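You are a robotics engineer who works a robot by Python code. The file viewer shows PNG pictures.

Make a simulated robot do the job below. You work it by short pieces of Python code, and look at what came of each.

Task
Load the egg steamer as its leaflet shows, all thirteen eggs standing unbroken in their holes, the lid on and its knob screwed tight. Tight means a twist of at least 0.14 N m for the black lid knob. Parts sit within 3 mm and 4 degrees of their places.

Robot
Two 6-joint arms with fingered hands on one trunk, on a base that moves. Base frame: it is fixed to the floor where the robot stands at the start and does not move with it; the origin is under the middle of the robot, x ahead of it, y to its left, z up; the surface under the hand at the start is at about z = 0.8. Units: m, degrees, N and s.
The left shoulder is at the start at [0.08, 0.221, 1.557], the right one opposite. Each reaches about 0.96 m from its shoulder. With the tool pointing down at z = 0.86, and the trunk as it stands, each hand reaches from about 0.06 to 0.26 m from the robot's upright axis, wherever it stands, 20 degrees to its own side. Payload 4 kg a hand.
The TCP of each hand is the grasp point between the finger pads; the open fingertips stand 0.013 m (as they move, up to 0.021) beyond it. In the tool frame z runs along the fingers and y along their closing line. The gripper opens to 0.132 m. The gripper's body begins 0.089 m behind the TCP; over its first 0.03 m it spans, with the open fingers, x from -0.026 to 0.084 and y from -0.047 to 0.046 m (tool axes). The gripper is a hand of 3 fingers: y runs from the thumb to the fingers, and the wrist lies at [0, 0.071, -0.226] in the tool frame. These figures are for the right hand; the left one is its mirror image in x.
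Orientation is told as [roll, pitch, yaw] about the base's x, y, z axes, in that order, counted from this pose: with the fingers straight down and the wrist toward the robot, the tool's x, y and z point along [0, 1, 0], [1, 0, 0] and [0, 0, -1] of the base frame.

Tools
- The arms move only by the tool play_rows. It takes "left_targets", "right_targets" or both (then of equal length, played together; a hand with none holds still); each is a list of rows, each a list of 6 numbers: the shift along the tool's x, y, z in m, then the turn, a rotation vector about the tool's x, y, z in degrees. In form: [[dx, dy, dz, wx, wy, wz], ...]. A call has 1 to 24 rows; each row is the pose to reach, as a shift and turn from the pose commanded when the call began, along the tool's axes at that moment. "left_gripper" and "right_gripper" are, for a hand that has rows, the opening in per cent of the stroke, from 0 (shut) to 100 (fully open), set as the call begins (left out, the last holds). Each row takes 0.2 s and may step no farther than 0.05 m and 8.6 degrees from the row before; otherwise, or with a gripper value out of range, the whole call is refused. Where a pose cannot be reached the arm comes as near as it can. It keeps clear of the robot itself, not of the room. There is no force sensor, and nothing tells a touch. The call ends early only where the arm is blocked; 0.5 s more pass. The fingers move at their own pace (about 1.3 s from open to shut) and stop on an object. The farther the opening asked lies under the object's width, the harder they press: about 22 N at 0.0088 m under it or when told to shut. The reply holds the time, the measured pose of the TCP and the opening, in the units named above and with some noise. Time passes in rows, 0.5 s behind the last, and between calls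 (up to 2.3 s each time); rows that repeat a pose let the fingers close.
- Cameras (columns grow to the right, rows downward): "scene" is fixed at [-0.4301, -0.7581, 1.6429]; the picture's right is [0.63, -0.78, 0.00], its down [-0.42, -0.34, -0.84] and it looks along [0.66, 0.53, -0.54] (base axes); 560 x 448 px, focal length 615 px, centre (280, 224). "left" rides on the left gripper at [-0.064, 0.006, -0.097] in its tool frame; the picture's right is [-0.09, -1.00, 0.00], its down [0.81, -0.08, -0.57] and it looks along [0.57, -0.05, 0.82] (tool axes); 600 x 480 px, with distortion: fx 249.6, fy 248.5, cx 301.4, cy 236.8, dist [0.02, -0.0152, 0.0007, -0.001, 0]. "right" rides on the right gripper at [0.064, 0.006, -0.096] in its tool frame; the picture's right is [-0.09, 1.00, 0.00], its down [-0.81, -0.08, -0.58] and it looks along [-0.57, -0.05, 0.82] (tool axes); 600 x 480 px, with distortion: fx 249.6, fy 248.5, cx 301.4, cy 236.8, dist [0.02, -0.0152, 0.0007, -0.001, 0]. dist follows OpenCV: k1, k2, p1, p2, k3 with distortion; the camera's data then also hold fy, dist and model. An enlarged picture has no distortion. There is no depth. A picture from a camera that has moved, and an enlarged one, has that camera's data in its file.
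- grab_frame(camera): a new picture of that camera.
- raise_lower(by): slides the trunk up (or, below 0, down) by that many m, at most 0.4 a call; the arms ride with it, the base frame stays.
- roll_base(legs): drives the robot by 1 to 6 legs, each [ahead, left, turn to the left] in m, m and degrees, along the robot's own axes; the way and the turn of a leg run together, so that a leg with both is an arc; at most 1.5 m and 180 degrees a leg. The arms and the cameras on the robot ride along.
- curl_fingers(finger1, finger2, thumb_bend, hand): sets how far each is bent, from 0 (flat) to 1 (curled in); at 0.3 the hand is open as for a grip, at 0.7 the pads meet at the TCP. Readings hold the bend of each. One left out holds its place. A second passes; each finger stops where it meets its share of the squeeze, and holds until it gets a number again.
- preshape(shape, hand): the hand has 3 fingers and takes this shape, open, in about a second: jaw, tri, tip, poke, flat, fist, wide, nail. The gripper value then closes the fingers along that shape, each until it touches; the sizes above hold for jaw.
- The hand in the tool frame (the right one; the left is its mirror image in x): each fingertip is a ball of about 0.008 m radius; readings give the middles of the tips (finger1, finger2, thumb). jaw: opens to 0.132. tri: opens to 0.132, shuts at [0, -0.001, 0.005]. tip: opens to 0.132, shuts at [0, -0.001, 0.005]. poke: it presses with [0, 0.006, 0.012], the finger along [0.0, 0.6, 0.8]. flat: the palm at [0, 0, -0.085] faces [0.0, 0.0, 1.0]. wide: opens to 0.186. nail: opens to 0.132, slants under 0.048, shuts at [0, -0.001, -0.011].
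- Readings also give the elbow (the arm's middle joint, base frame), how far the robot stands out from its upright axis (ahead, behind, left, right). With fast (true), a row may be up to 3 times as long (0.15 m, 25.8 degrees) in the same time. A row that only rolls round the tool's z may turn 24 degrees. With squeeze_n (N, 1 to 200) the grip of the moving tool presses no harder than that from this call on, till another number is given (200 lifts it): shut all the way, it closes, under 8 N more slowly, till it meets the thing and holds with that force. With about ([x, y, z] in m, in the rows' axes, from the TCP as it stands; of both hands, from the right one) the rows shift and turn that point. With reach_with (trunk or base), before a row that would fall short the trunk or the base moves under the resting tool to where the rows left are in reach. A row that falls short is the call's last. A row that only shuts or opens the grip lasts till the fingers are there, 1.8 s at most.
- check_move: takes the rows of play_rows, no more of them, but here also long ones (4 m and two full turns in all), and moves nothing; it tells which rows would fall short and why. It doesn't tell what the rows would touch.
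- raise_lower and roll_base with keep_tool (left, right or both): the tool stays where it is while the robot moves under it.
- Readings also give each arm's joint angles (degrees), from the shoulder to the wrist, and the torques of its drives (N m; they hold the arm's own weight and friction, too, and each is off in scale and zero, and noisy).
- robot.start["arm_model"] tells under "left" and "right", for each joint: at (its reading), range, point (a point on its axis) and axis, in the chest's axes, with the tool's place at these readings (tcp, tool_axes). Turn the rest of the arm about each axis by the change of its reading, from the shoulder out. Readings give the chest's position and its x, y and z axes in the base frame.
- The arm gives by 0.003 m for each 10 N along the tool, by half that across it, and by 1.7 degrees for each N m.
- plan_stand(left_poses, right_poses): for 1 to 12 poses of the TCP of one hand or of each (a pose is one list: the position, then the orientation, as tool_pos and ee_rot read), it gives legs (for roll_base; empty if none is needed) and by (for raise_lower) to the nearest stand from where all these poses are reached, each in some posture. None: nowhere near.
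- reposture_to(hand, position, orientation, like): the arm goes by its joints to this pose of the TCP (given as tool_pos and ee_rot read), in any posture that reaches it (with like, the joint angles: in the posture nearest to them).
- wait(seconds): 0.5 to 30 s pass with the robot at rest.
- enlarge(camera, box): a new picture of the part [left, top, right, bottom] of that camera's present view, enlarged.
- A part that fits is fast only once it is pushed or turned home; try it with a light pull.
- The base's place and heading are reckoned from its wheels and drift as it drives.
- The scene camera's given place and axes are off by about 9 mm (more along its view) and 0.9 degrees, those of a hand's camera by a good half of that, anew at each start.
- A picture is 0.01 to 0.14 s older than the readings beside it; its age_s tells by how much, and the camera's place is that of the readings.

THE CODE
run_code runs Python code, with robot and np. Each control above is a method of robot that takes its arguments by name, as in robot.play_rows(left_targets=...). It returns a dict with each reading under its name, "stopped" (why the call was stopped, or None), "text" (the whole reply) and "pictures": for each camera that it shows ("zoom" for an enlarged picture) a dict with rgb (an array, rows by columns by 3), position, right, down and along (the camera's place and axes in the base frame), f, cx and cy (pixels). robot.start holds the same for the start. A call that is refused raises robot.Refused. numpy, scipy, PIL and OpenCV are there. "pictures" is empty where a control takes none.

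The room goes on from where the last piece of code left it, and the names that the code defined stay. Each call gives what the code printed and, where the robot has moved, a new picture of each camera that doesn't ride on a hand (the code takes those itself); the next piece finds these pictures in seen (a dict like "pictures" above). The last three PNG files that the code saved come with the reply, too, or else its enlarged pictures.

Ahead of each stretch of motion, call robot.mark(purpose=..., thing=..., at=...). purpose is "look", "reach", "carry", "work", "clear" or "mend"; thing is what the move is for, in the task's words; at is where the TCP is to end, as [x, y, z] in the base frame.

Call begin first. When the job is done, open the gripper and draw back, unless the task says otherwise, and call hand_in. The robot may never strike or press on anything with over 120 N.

Request:
begin()

```text
The code runs in /workdir/runs/start0.
clock: 0.0
left_tool_pos: [0.6012, 0.2213, 0.9419]
left_ee_rot: [0.0, 0.1, 0.0]
left_width: 0.1318
left_shape: jaw
left_bend: [0.3, 0.3, 0.3]
left_fingertips: [[-0.0118, 0.074, 0.0051], [0.0111, 0.0745, 0.0054], [-0.0005, -0.0749, 0.0044]]
left_joint angles: [0.0, 39.0, 0.0, 37.0, 0.0, -115.9, 0.0]
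left_joint torques: [-0.53, 20.22, 0.71, 7.29, 0.32, -0.45, -0.12]
left_elbow: [0.3448, 0.2198, 1.289]
right_tool_pos: [0.5854, -0.092, 0.9423]
right_ee_rot: [0.0, 0.1, 0.0]
right_width: 0.1319
right_shape: jaw
right_bend: [0.3, 0.3, 0.3]
right_fingertips: [[0.0123, 0.0744, 0.0051], [-0.0115, 0.0746, 0.0056], [0.0003, -0.0741, 0.0043]]
right_joint angles: [-12.7, 38.0, 0.0, 39.0, 9.0, -115.9, 13.7]
right_joint torques: [0.3, 18.97, -0.11, 6.08, 0.08, -0.42, -0.04]
right_elbow: [0.3337, -0.1677, 1.2824]
trunk travel left (down, up): [-0.809, 0.031]
robot x, y, heading: [0.0005, -0.0021, 0.2]
stands out: [0.727, 0.29, 0.293, 0.306]
chest position: [0.0052, 0.0024, 1.5566]
chest axes: [[1.0, 0.0, -0.0035], [0.0, 1.0, -0.0004], [0.0035, 0.0004, 1.0]]
at 0 s; pictures: scene
```

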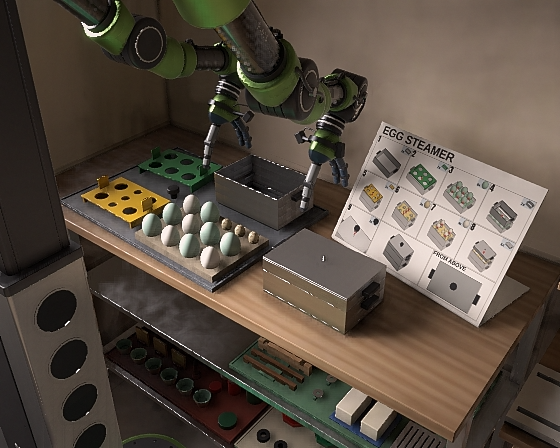

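```python
from PIL import Image
import json
def sv(p,name,scale=1):
    im=Image.fromarray(np.asarray(p['rgb']).astype(np.uint8))
    if scale!=1: im=im.resize((int(im.width*scale),int(im.height*scale)),Image.LANCZOS)
    im.save(name); return name
print(robot.start.keys())
z=robot.enlarge(camera='scene',box=[325,110,555,335]); sv(z['pictures']['zoom'],'leaf.png')
print({k:v for k,v in z['pictures']['zoom'].items() if k!='rgb'}, z['pictures']['zoom']['rgb'].shape)
L=robot.grab_frame(camera='left'); sv(L['pictures']['left'],'l.png',1.6)
R=robot.grab_frame(camera='right'); sv(R['pictures']['right'],'r.png',1.6)
print({k:v for k,v in L['pictures']['left'].items() if k!='rgb'})
print(robot.start['arm_model'])
```

```text
dict_keys(['stopped', 'text', 'clock', 'left_tool_pos', 'left_ee_rot', 'left_width', 'left_shape', 'left_bend', 'left_fingertips', 'left_joint angles', 'left_joint torques', 'left_elbow', 'right_tool_pos', 'right_ee_rot', 'right_width', 'right_shape', 'right_bend', 'right_fingertips', 'right_joint angles', 'right_joint torques', 'right_elbow', 'trunk travel left (down, up)', 'robot x, y, heading', 'stands out', 'chest position', 'chest axes', 'pictures', 'arm_model'])
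{'position': array([-0.4301, -0.7581,  1.6429]), 'right': array([ 0.6252, -0.7804,  0.    ]), 'down': array([-0.4196, -0.3361, -0.8432]), 'along': array([ 0.6581,  0.5272, -0.5376]), 'f': 1225.4, 'cx': 2.5, 'cy': 227.0, 'age_s': 0.043} (448, 560, 3)
{'position': array([0.6076, 0.1579, 1.0387]), 'right': array([-0.9956, -0.0933,  0.0029]), 'down': array([-0.0746,  0.8139,  0.5761]), 'along': array([-0.0561,  0.5734, -0.8173]), 'f': 249.6, 'cx': 301.4, 'cy': 236.8, 'fy': 248.5, 'dist': array([ 0.02  , -0.0152,  0.0007, -0.001 ,  0.    ]), 'model': 'radial', 'age_s': 0.039}
{'left': {'at': [0.0, 38.98, 0.0, 37.04, 0.0, -115.93, 0.0], 'range': [[-107.0, 107.0], [-66.0, 124.0], [0.0, 0.0], [2.0, 147.0], [-164.0, 164.0], [-115.0, 115.0], [-172.0, 172.0]], 'point': [[0.0741, 0.2202, 0.1041], [0.0745, 0.2203, 0.0005], [0.1456, 0.2203, -0.0867], [0.3408, 0.2204, -0.2662], [0.4381, 0.2204, -0.3291], [0.664, 0.2204, -0.3845], [0.6193, 0.2204, -0.4383]], 'axis': [[-0.0035, -0.0004, 1.0], [0.0, -1.0, -0.0004], [0.0, 0.0, 0.0], [0.0, -1.0, -0.0004], [-0.9712, -0.0001, 0.2381], [0.0, -1.0, -0.0004], [0.6388, -0.0003, 0.7694]], 'slides': [False, False, False, False, False, False, False], 'tcp': [0.5944, 0.2205, -0.6105], 'tool_axes': [[0.0, 1.0, 0.0004], [1.0, 0.0, 0.0052], [0.0052, 0.0004, -1.0]]}, 'right': {'at': [-12.68, 37.98, 0.0, 39.0, 8.99, -115.87, 13.75], 'range': [[-107.0, 107.0], [-66.0, 124.0], [0.0, 0.0], [2.0, 147.0], [-164.0, 164.0], [-115.0, 115.0], [-172.0, 172.0]], 'point': [[0.0741, -0.2214, 0.1039], [0.0745, -0.2214, 0.0003], [0.1423, -0.2062, -0.0881], [0.3298, -0.1641, -0.271], [0.4257, -0.1425, -0.3323], [0.6469, -0.0928, -0.3839], [0.6022, -0.0928, -0.4377]], 'axis': [[0.0035, 0.0004, -1.0], [0.2195, -0.9756, 0.0004], [0.0, 0.0, 0.0], [0.2195, -0.9756, 0.0004], [0.9513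, 0.2139, -0.2219], [0.183, -0.9713, -0.1519], [-0.6383, 0.0001, -0.7698]], 'slides': [False, False, False, False, False, False, False], 'tcp': [0.5775, -0.0927, -0.6099], 'tool_axes': [[-0.0001, 1.0, 0.0003], [1.0, 0.0001, 0.0059], [0.0059, 0.0003, -1.0]]}}
at 0 s; pictures: leaf.png, l.png, r.png
```

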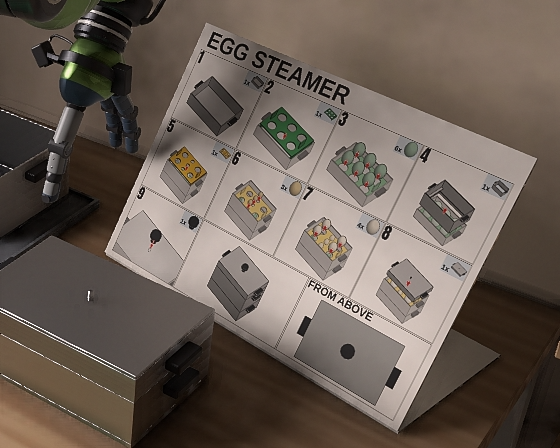

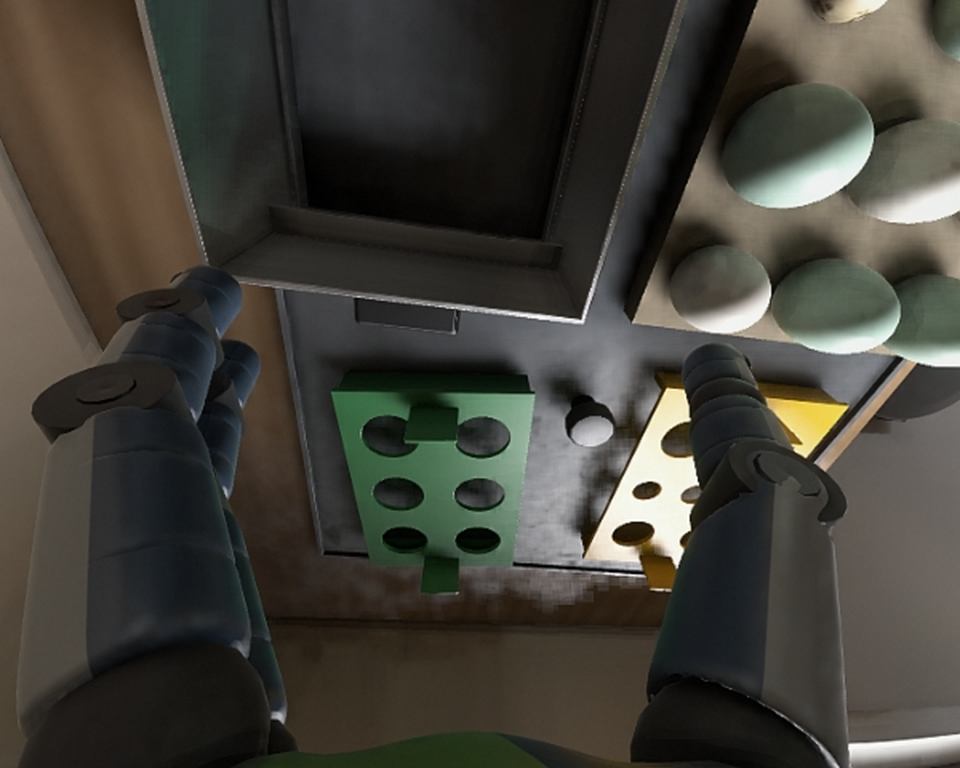

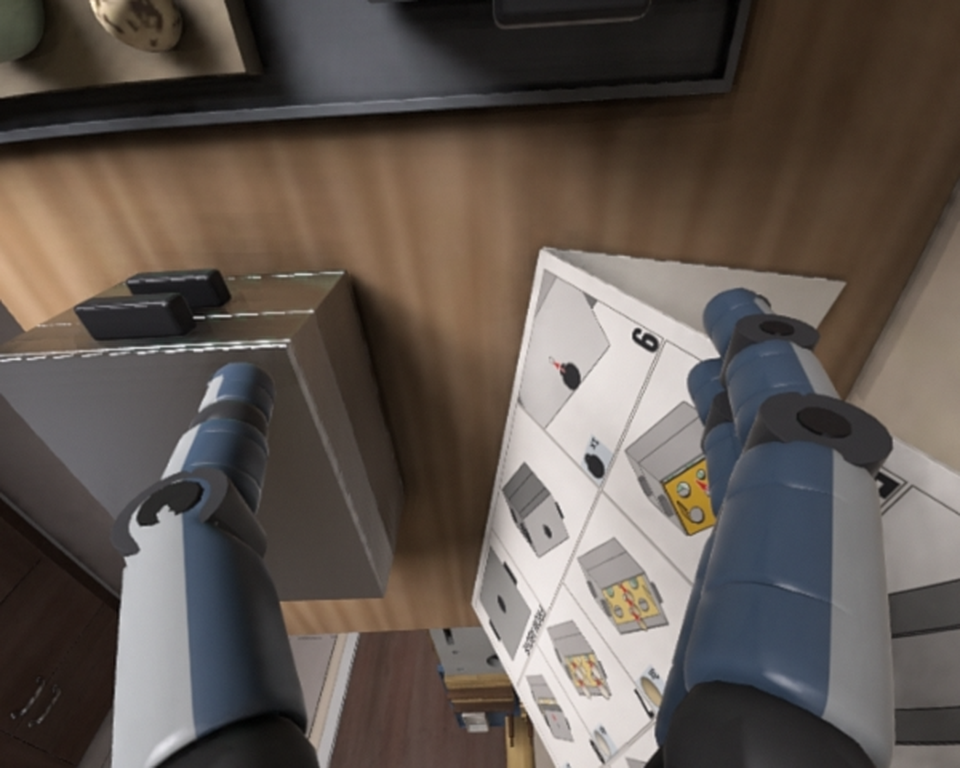

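```python
def zoom(cam,box,name,scale=2):
    z=robot.enlarge(camera=cam,box=box)['pictures']['zoom']; sv(z,name,scale); return z
a=zoom('scene',[360,135,455,215],'a.png')
b=zoom('scene',[440,160,535,240],'b.png')
c=zoom('scene',[350,170,445,250],'c.png')
```

```text
at 0 s; pictures: a.png, b.png, c.png
```

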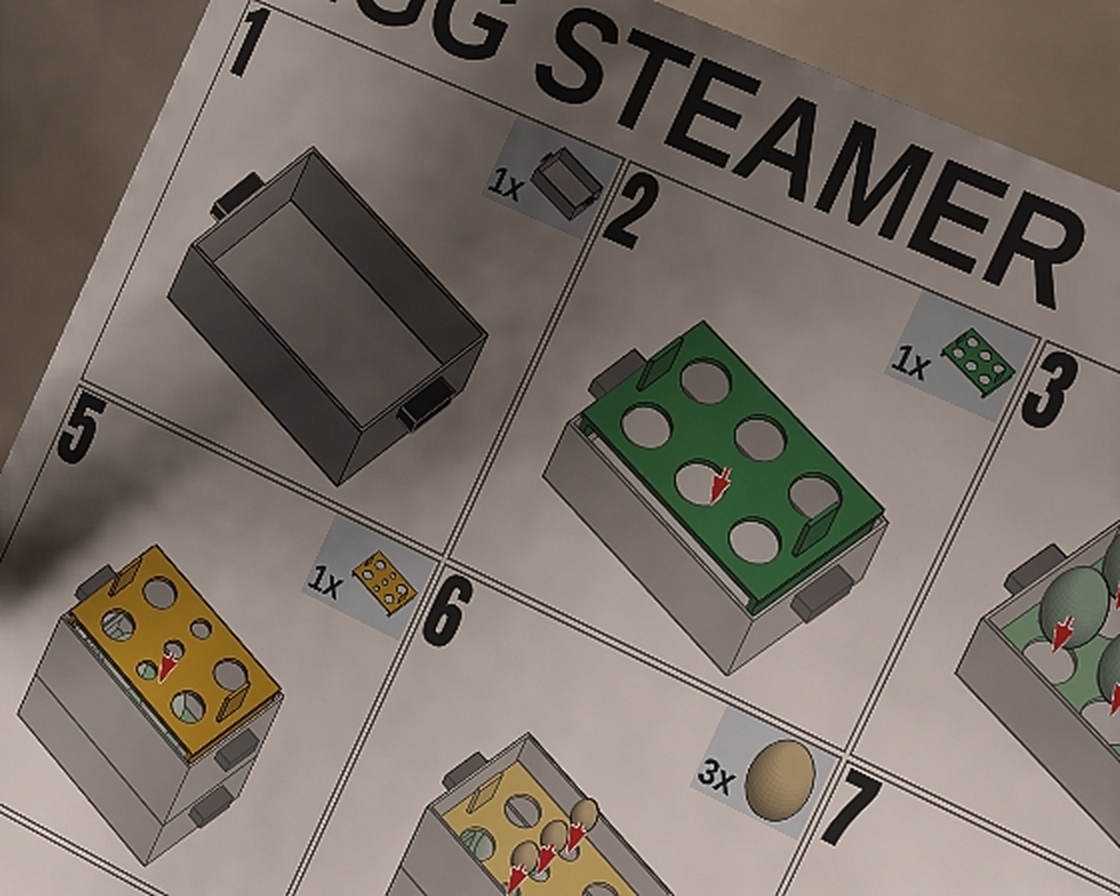

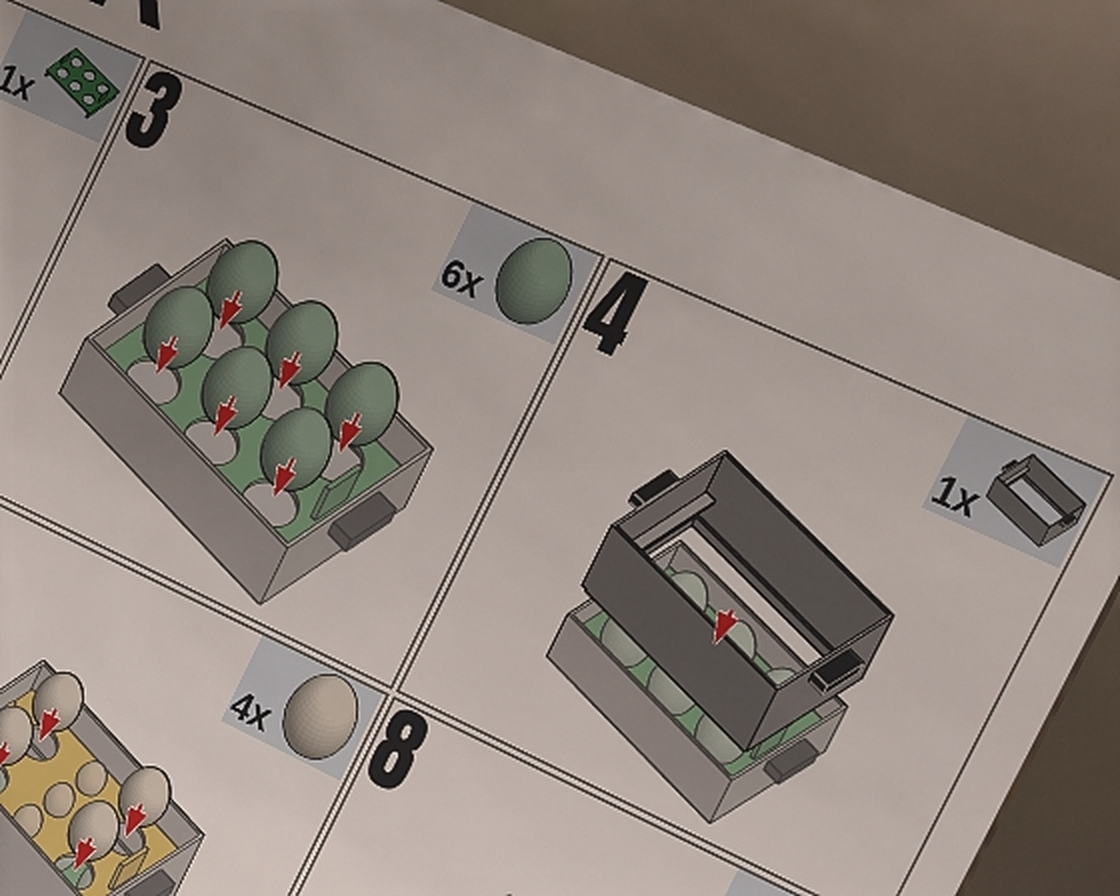

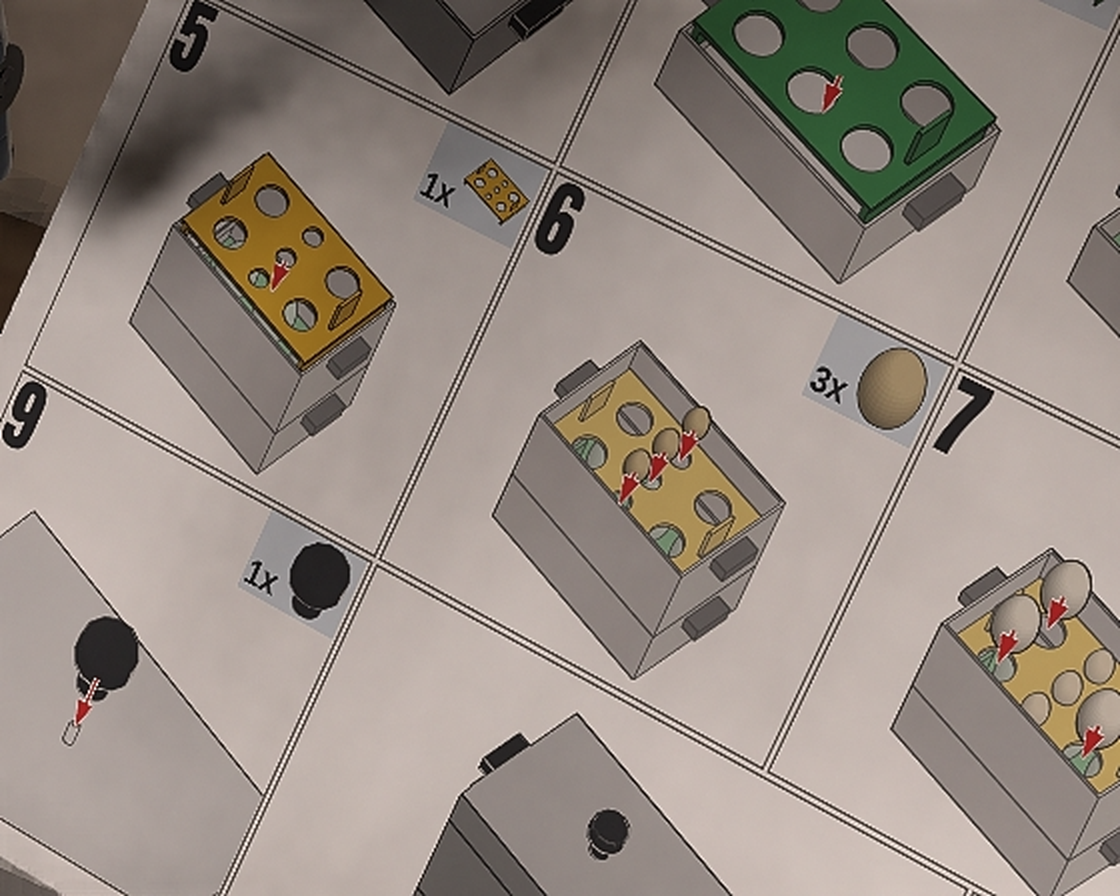

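```python
a=zoom('scene',[420,195,520,275],'a.png')
b=zoom('scene',[335,205,430,285],'b.png')
c=zoom('scene',[410,240,505,320],'c.png')
```

```text
at 0 s; pictures: a.png, b.png, c.png
```

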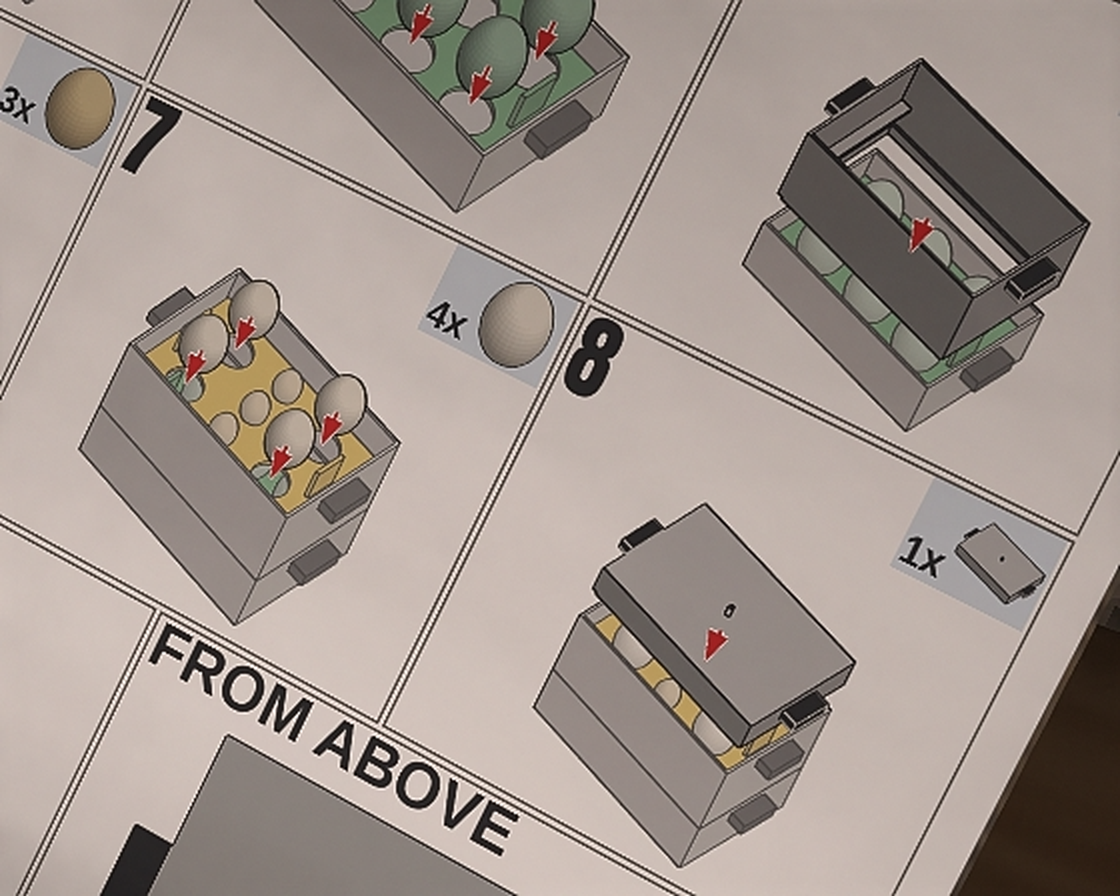

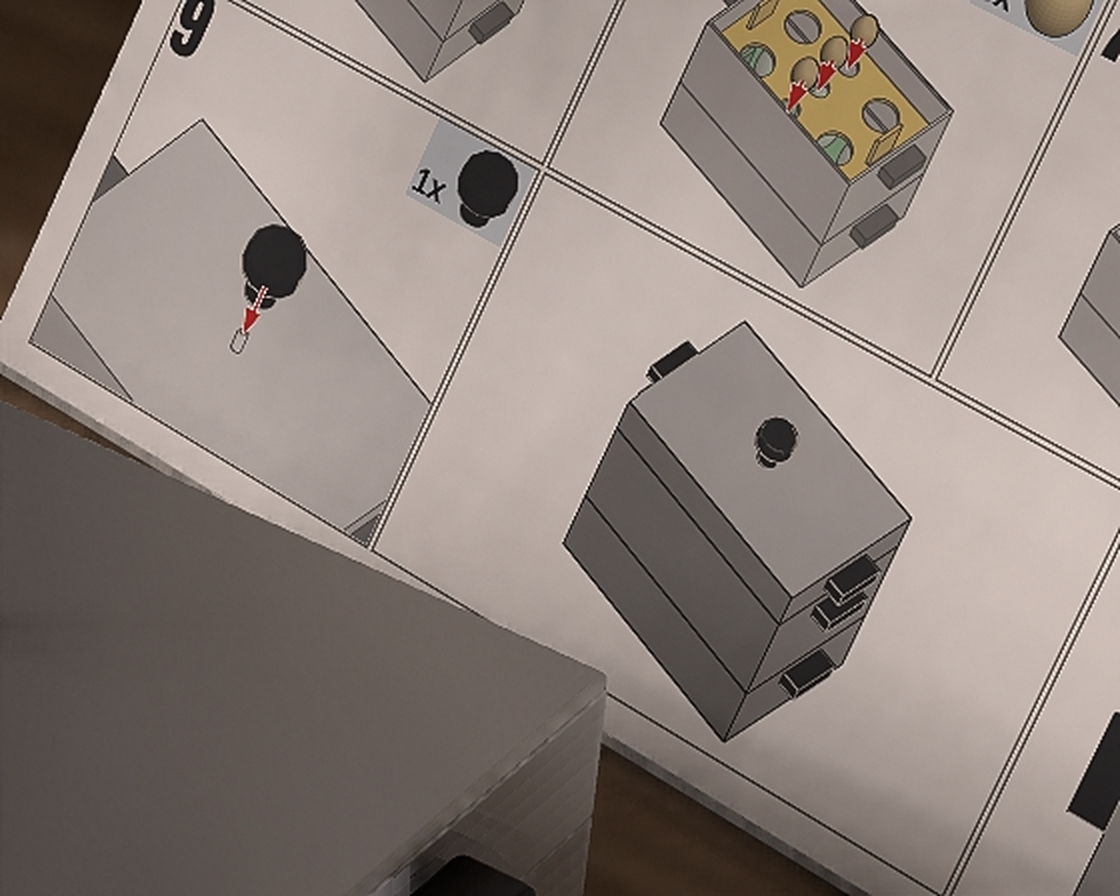

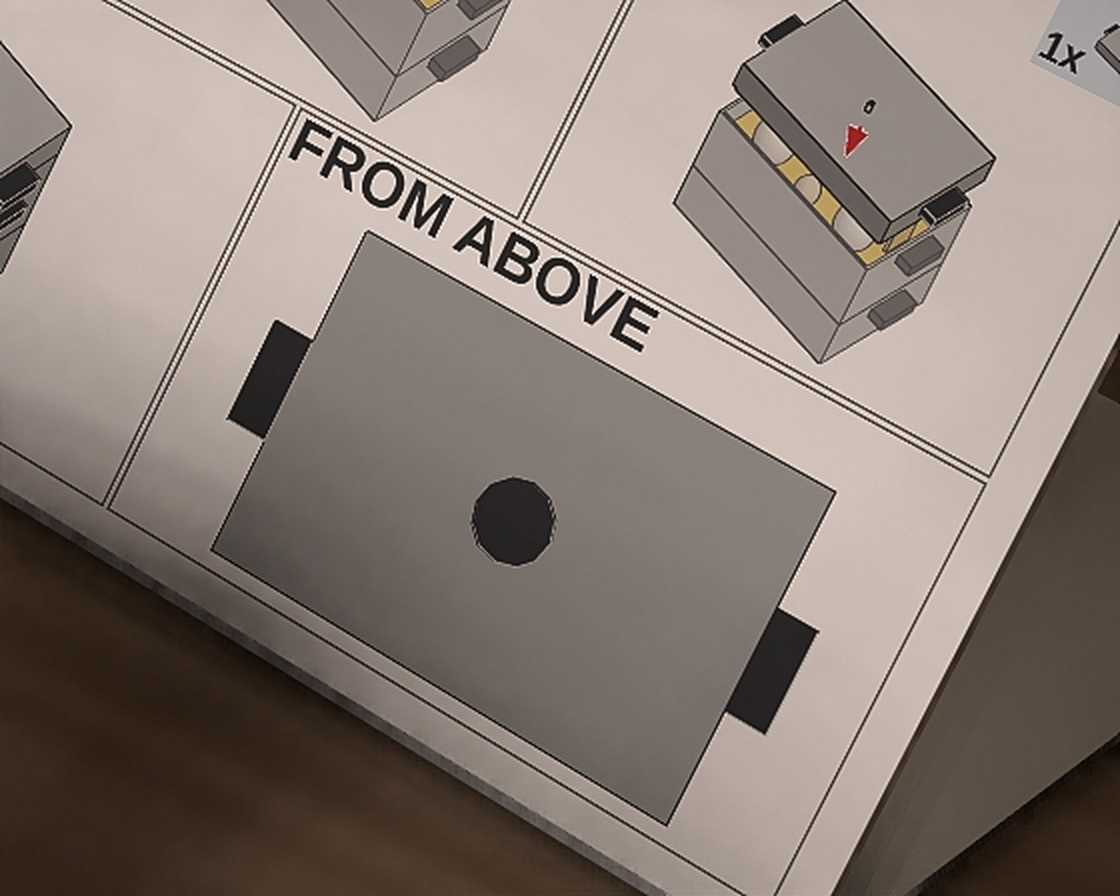

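```python
zA=zoom('scene',[70,135,230,245],'a.png')
zB=zoom('scene',[125,180,275,295],'b.png')
zC=zoom('scene',[250,215,400,345],'c.png')
```

```text
at 0 s; pictures: a.png, b.png, c.png
```

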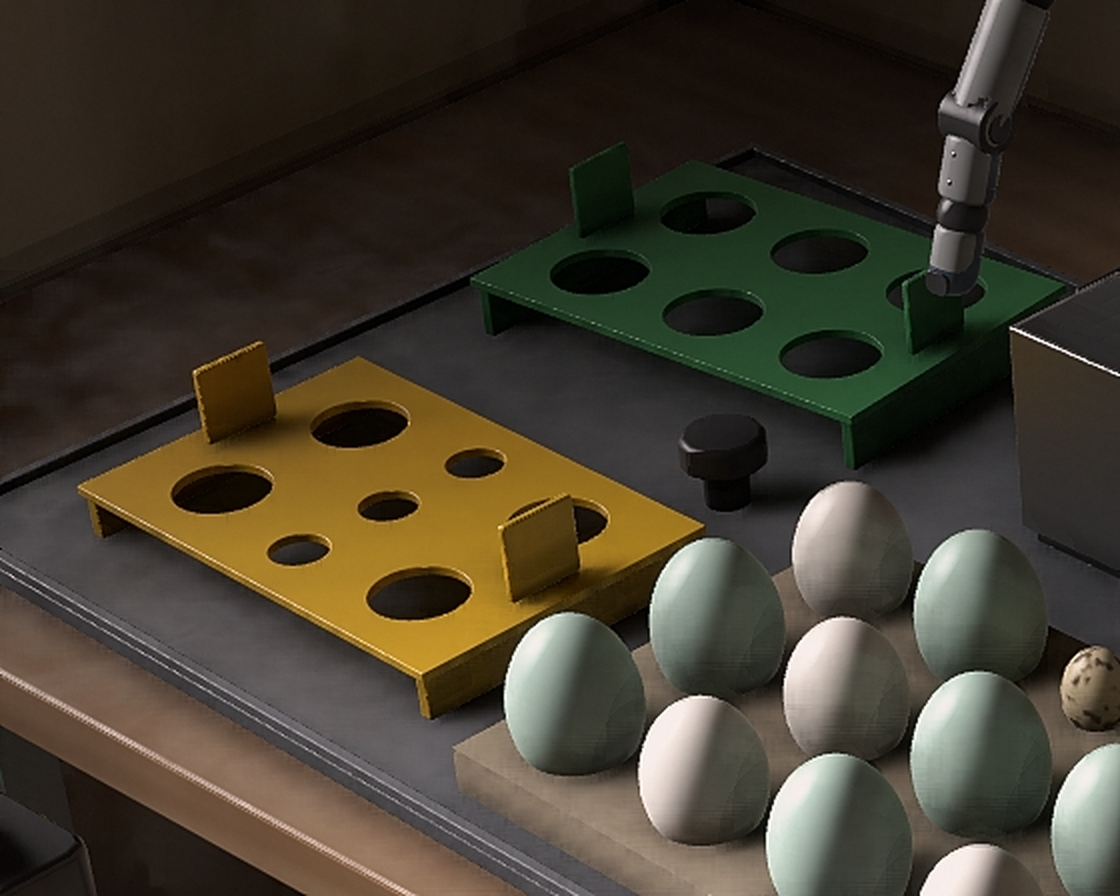

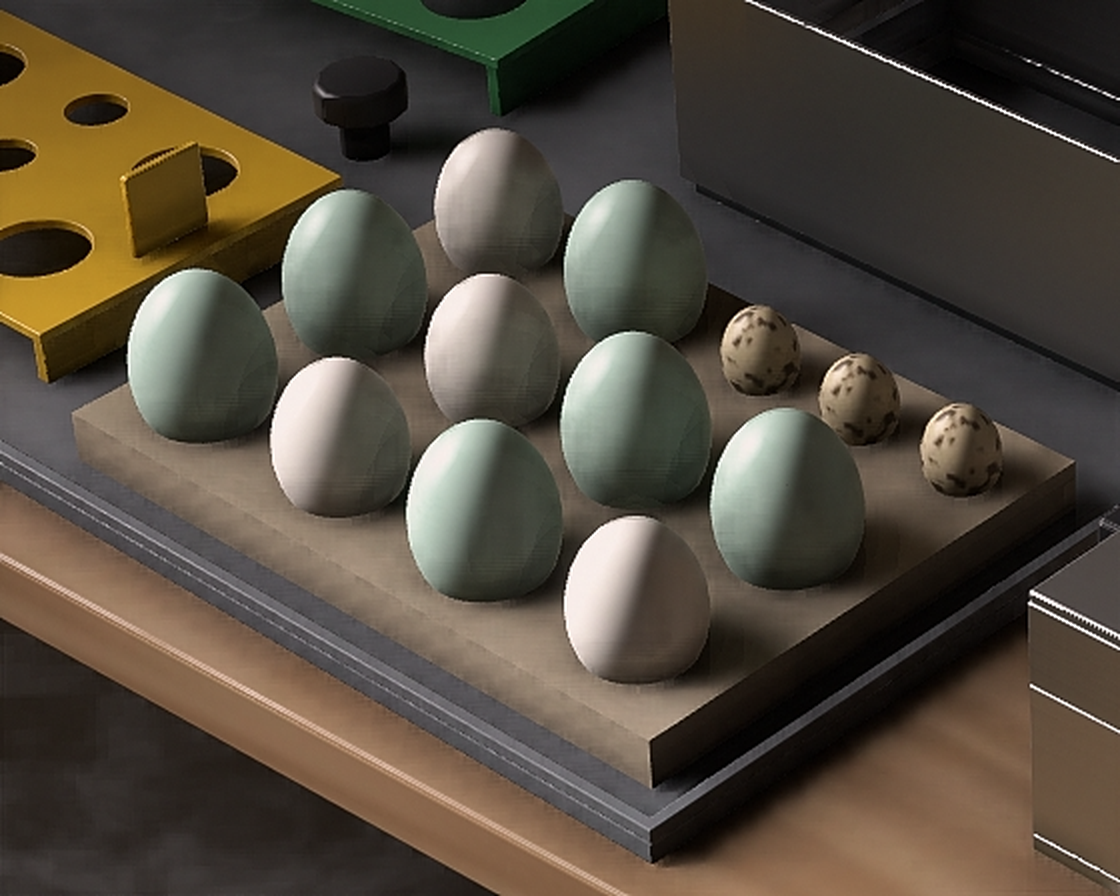

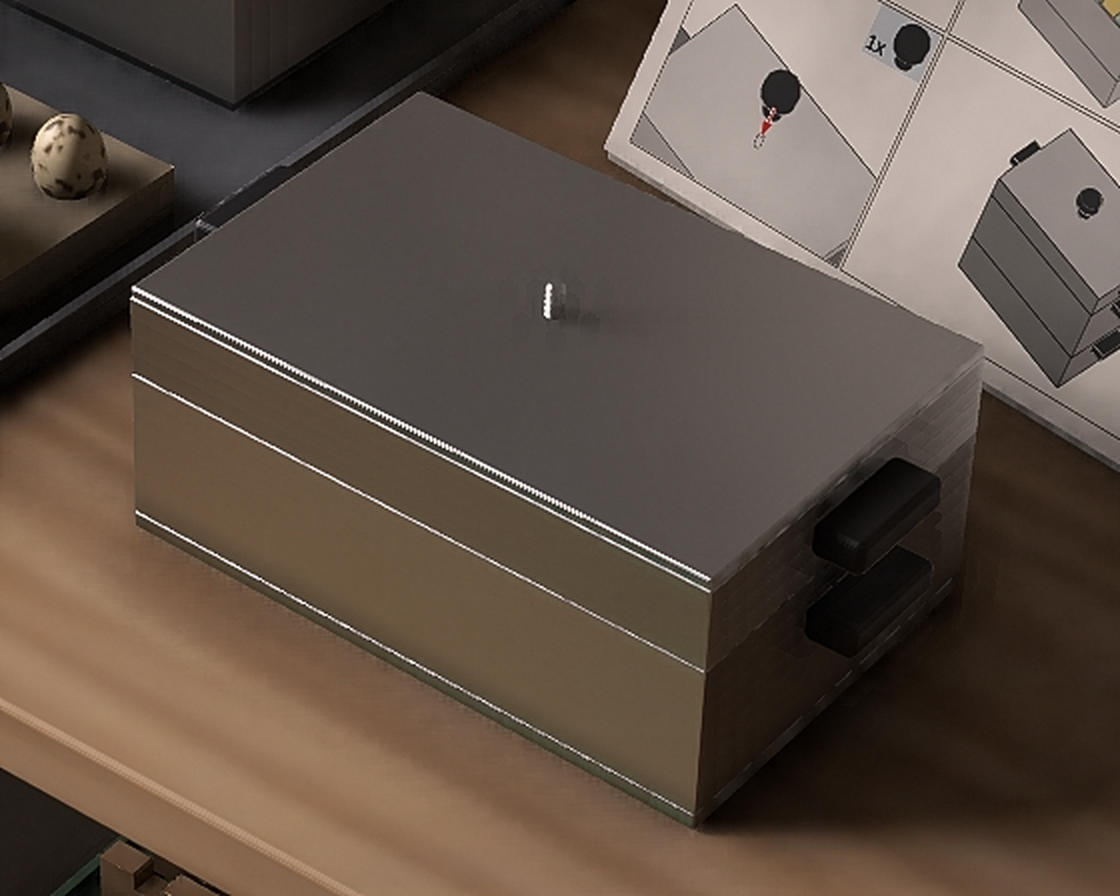

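```python
zD=zoom('scene',[200,135,340,247],'a.png')
S0=robot.grab_frame(camera='scene')['pictures']['scene']; sv(S0,'b.png',2.2)
zE=zoom('scene',[300,230,560,440],'c.png')
L0=L['pictures']['left']; R0=R['pictures']['right']
print({k:v for k,v in zD.items() if k!='rgb'})
print({k:v for k,v in R0.items() if k!='rgb'})
```

```text
{'position': array([-0.4301, -0.7581,  1.6429]), 'right': array([ 0.6252, -0.7804,  0.    ]), 'down': array([-0.4196, -0.3361, -0.8432]), 'along': array([ 0.6581,  0.5272, -0.5376]), 'f': 2461.7, 'cx': 320.0, 'cy': 356.0, 'age_s': 0.043}
{'position': array([ 0.5911, -0.0286,  1.0388]), 'right': array([ 9.957e-01, -9.220e-02, -9.000e-04]), 'down': array([-0.0749, -0.8149,  0.5747]), 'along': array([-0.0537, -0.5722, -0.8183]), 'f': 249.6, 'cx': 301.4, 'cy': 236.8, 'fy': 248.5, 'dist': array([ 0.02  , -0.0152,  0.0007, -0.001 ,  0.    ]), 'model': 'radial', 'age_s': 0.036}
at 0 s; pictures: a.png, b.png, c.png
```

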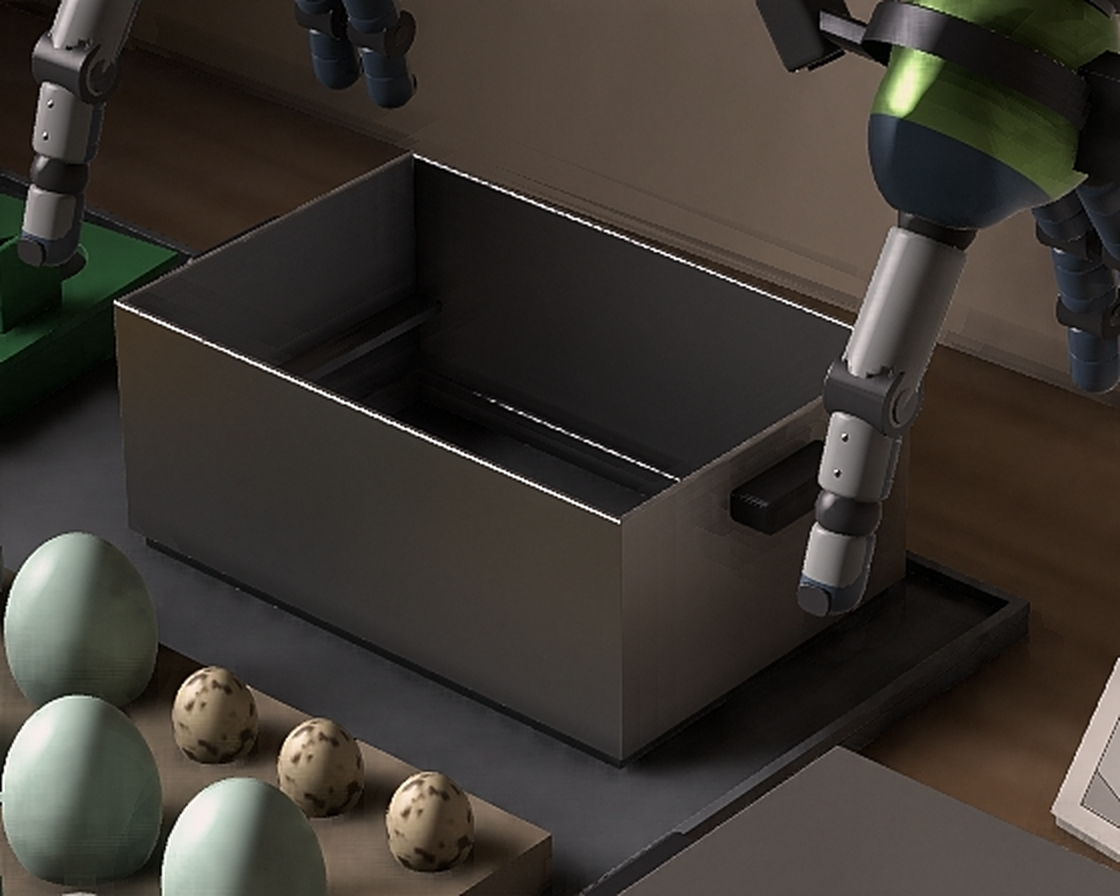

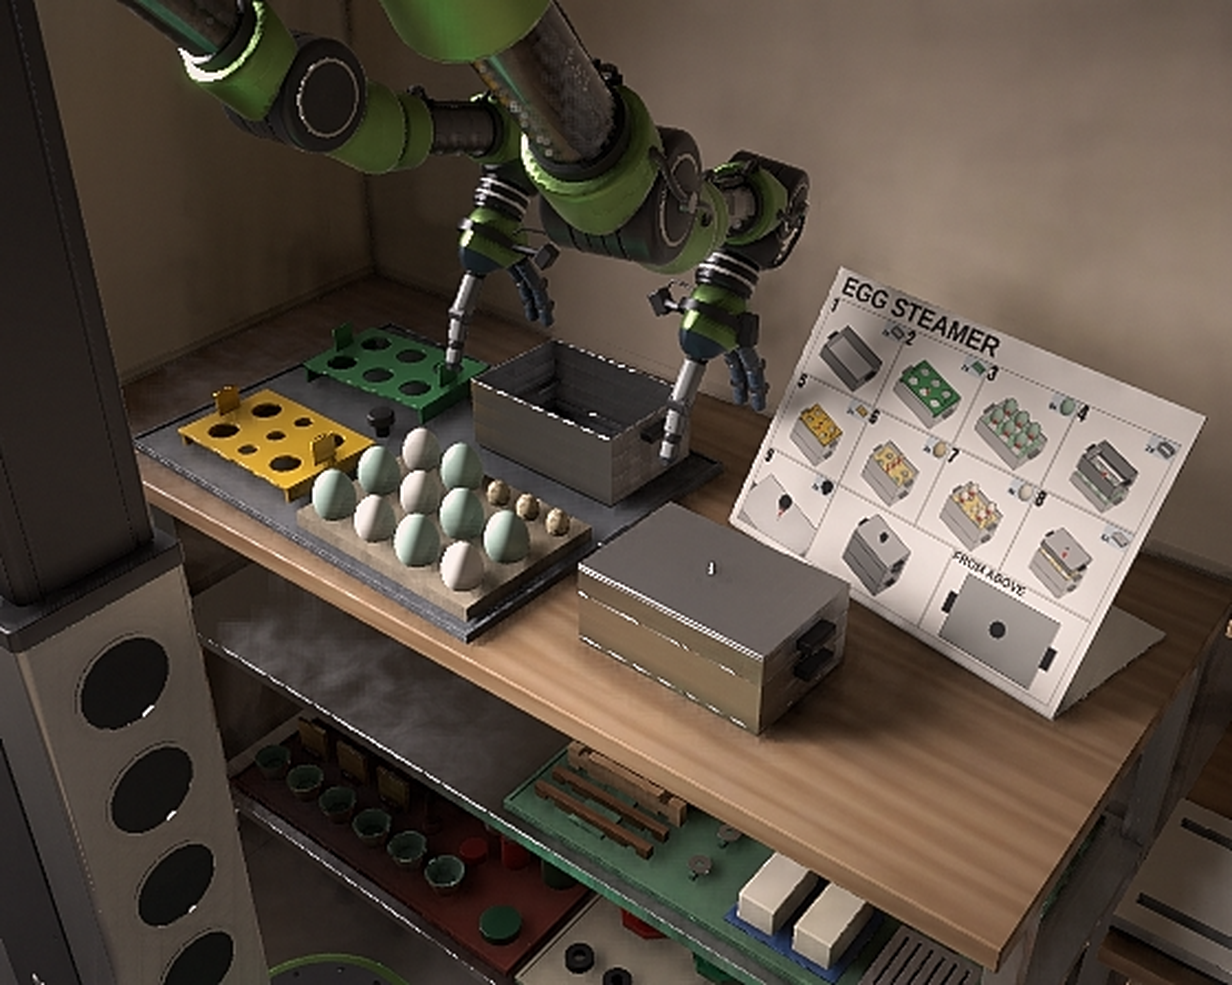

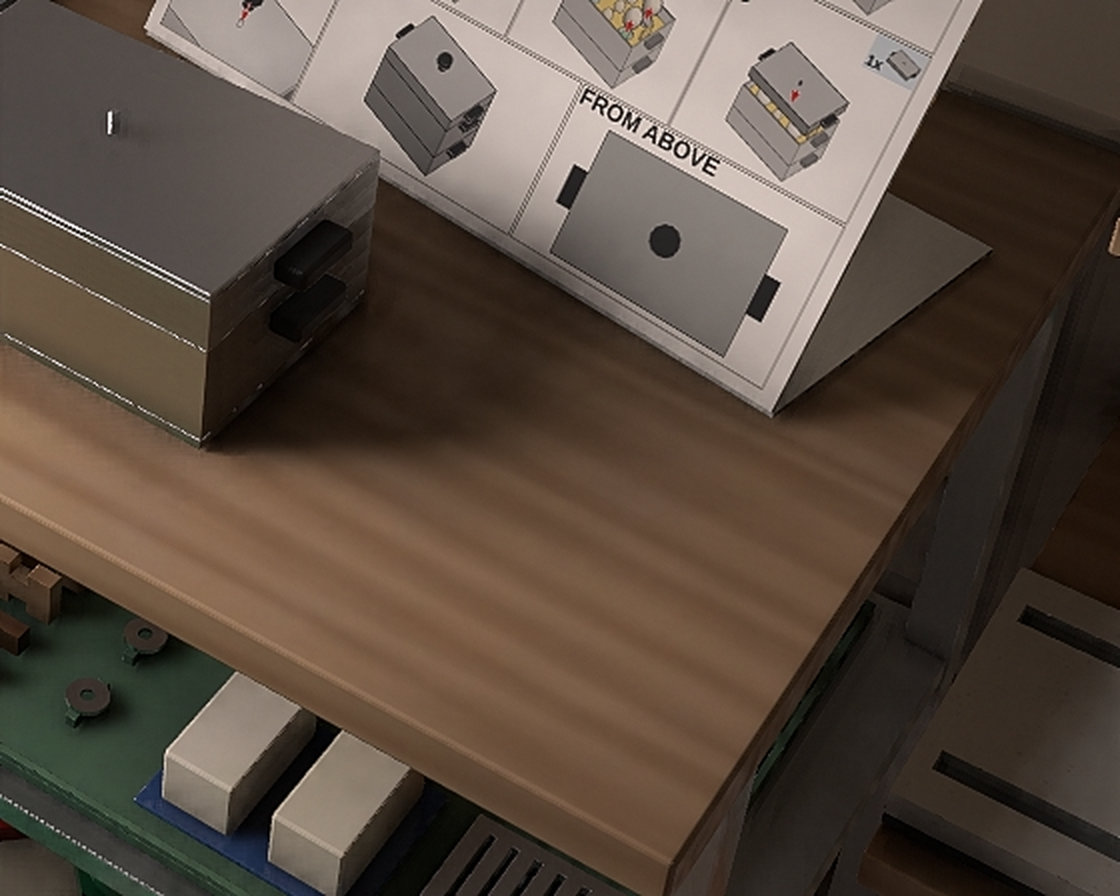

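```python
import cv2
from scipy.spatial.transform import Rotation as Rot
from scipy.optimize import least_squares
np.set_printoptions(precision=4,suppress=True,linewidth=160)
def camR(p): return np.array([p['right'],p['down'],p['along']],float).T
def ray(p,u,v):
    if 'dist' in p and p.get('dist') is not None:
        K=np.array([[p['f'],0,p['cx']],[0,p.get('fy',p['f']),p['cy']],[0,0,1]],float)
        x,y=cv2.undistortPoints(np.array([[[u,v]]],float),K,np.array(p['dist'],float))[0,0]
    else:
        x=(u-p['cx'])/p['f']; y=(v-p['cy'])/p.get('fy',p['f'])
    d=camR(p)@np.array([x,y,1.]); return np.array(p['position'],float),d/np.linalg.norm(d)
def onz(p,u,v,z):
    o,d=ray(p,u,v); return o+d*(z-o[2])/d[2]
def proj(p,X):
    X=np.atleast_2d(np.array(X,float)); c=(X-np.array(p['position']))@camR(p)
    x=c[:,0]/c[:,2]; y=c[:,1]/c[:,2]
    if 'dist' in p and p.get('dist') is not None:
        k1,k2,p1,p2,k3=p['dist']; r2=x*x+y*y; q=1+k1*r2+k2*r2*r2+k3*r2**3
        x,y=x*q+2*p1*x*y+p2*(r2+2*x*x), y*q+p1*(r2+2*y*y)+2*p2*x*y
    return np.stack([x*p['f']+p['cx'],y*p.get('fy',p['f'])+p['cy']],1)
def tri(*rays):
    A=np.zeros((3,3));b=np.zeros(3)
    for o,d in rays:
        M=np.eye(3)-np.outer(d,d);A+=M;b+=M@o
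    X=np.linalg.solve(A,b)
    return X,[float(np.linalg.norm(np.cross(X-o,d))) for o,d in rays]
l1=zoom('left',[100,140,400,380],'a.png')
l2=zoom('left',[340,0,600,240],'b.png')
l3=zoom('left',[320,210,560,400],'c.png')
for q in (l1,l2,l3): print({k:v for k,v in q.items() if k!='rgb'},q['rgb'].shape)
```

```text
{'position': array([0.6076, 0.1579, 1.0387]), 'right': array([-0.9956, -0.0933,  0.0029]), 'down': array([-0.0746,  0.8139,  0.5761]), 'along': array([-0.0561,  0.5734, -0.8173]), 'f': 498.3, 'cx': 401.0, 'cy': 193.5, 'age_s': 0.039} (479, 600, 3)
{'position': array([0.6076, 0.1579, 1.0387]), 'right': array([-0.9956, -0.0933,  0.0029]), 'down': array([-0.0746,  0.8139,  0.5761]), 'along': array([-0.0561,  0.5734, -0.8173]), 'f': 466.8, 'cx': -8.4, 'cy': 472.6, 'age_s': 0.039} (479, 600, 3)
{'position': array([0.6076, 0.1579, 1.0387]), 'right': array([-0.9956, -0.0933,  0.0029]), 'down': array([-0.0746,  0.8139,  0.5761]), 'along': array([-0.0561,  0.5734, -0.8173]), 'f': 618.9, 'cx': -46.2, 'cy': 68.8, 'age_s': 0.039} (479, 600, 3)
at 0 s; pictures: a.png, b.png, c.png
```

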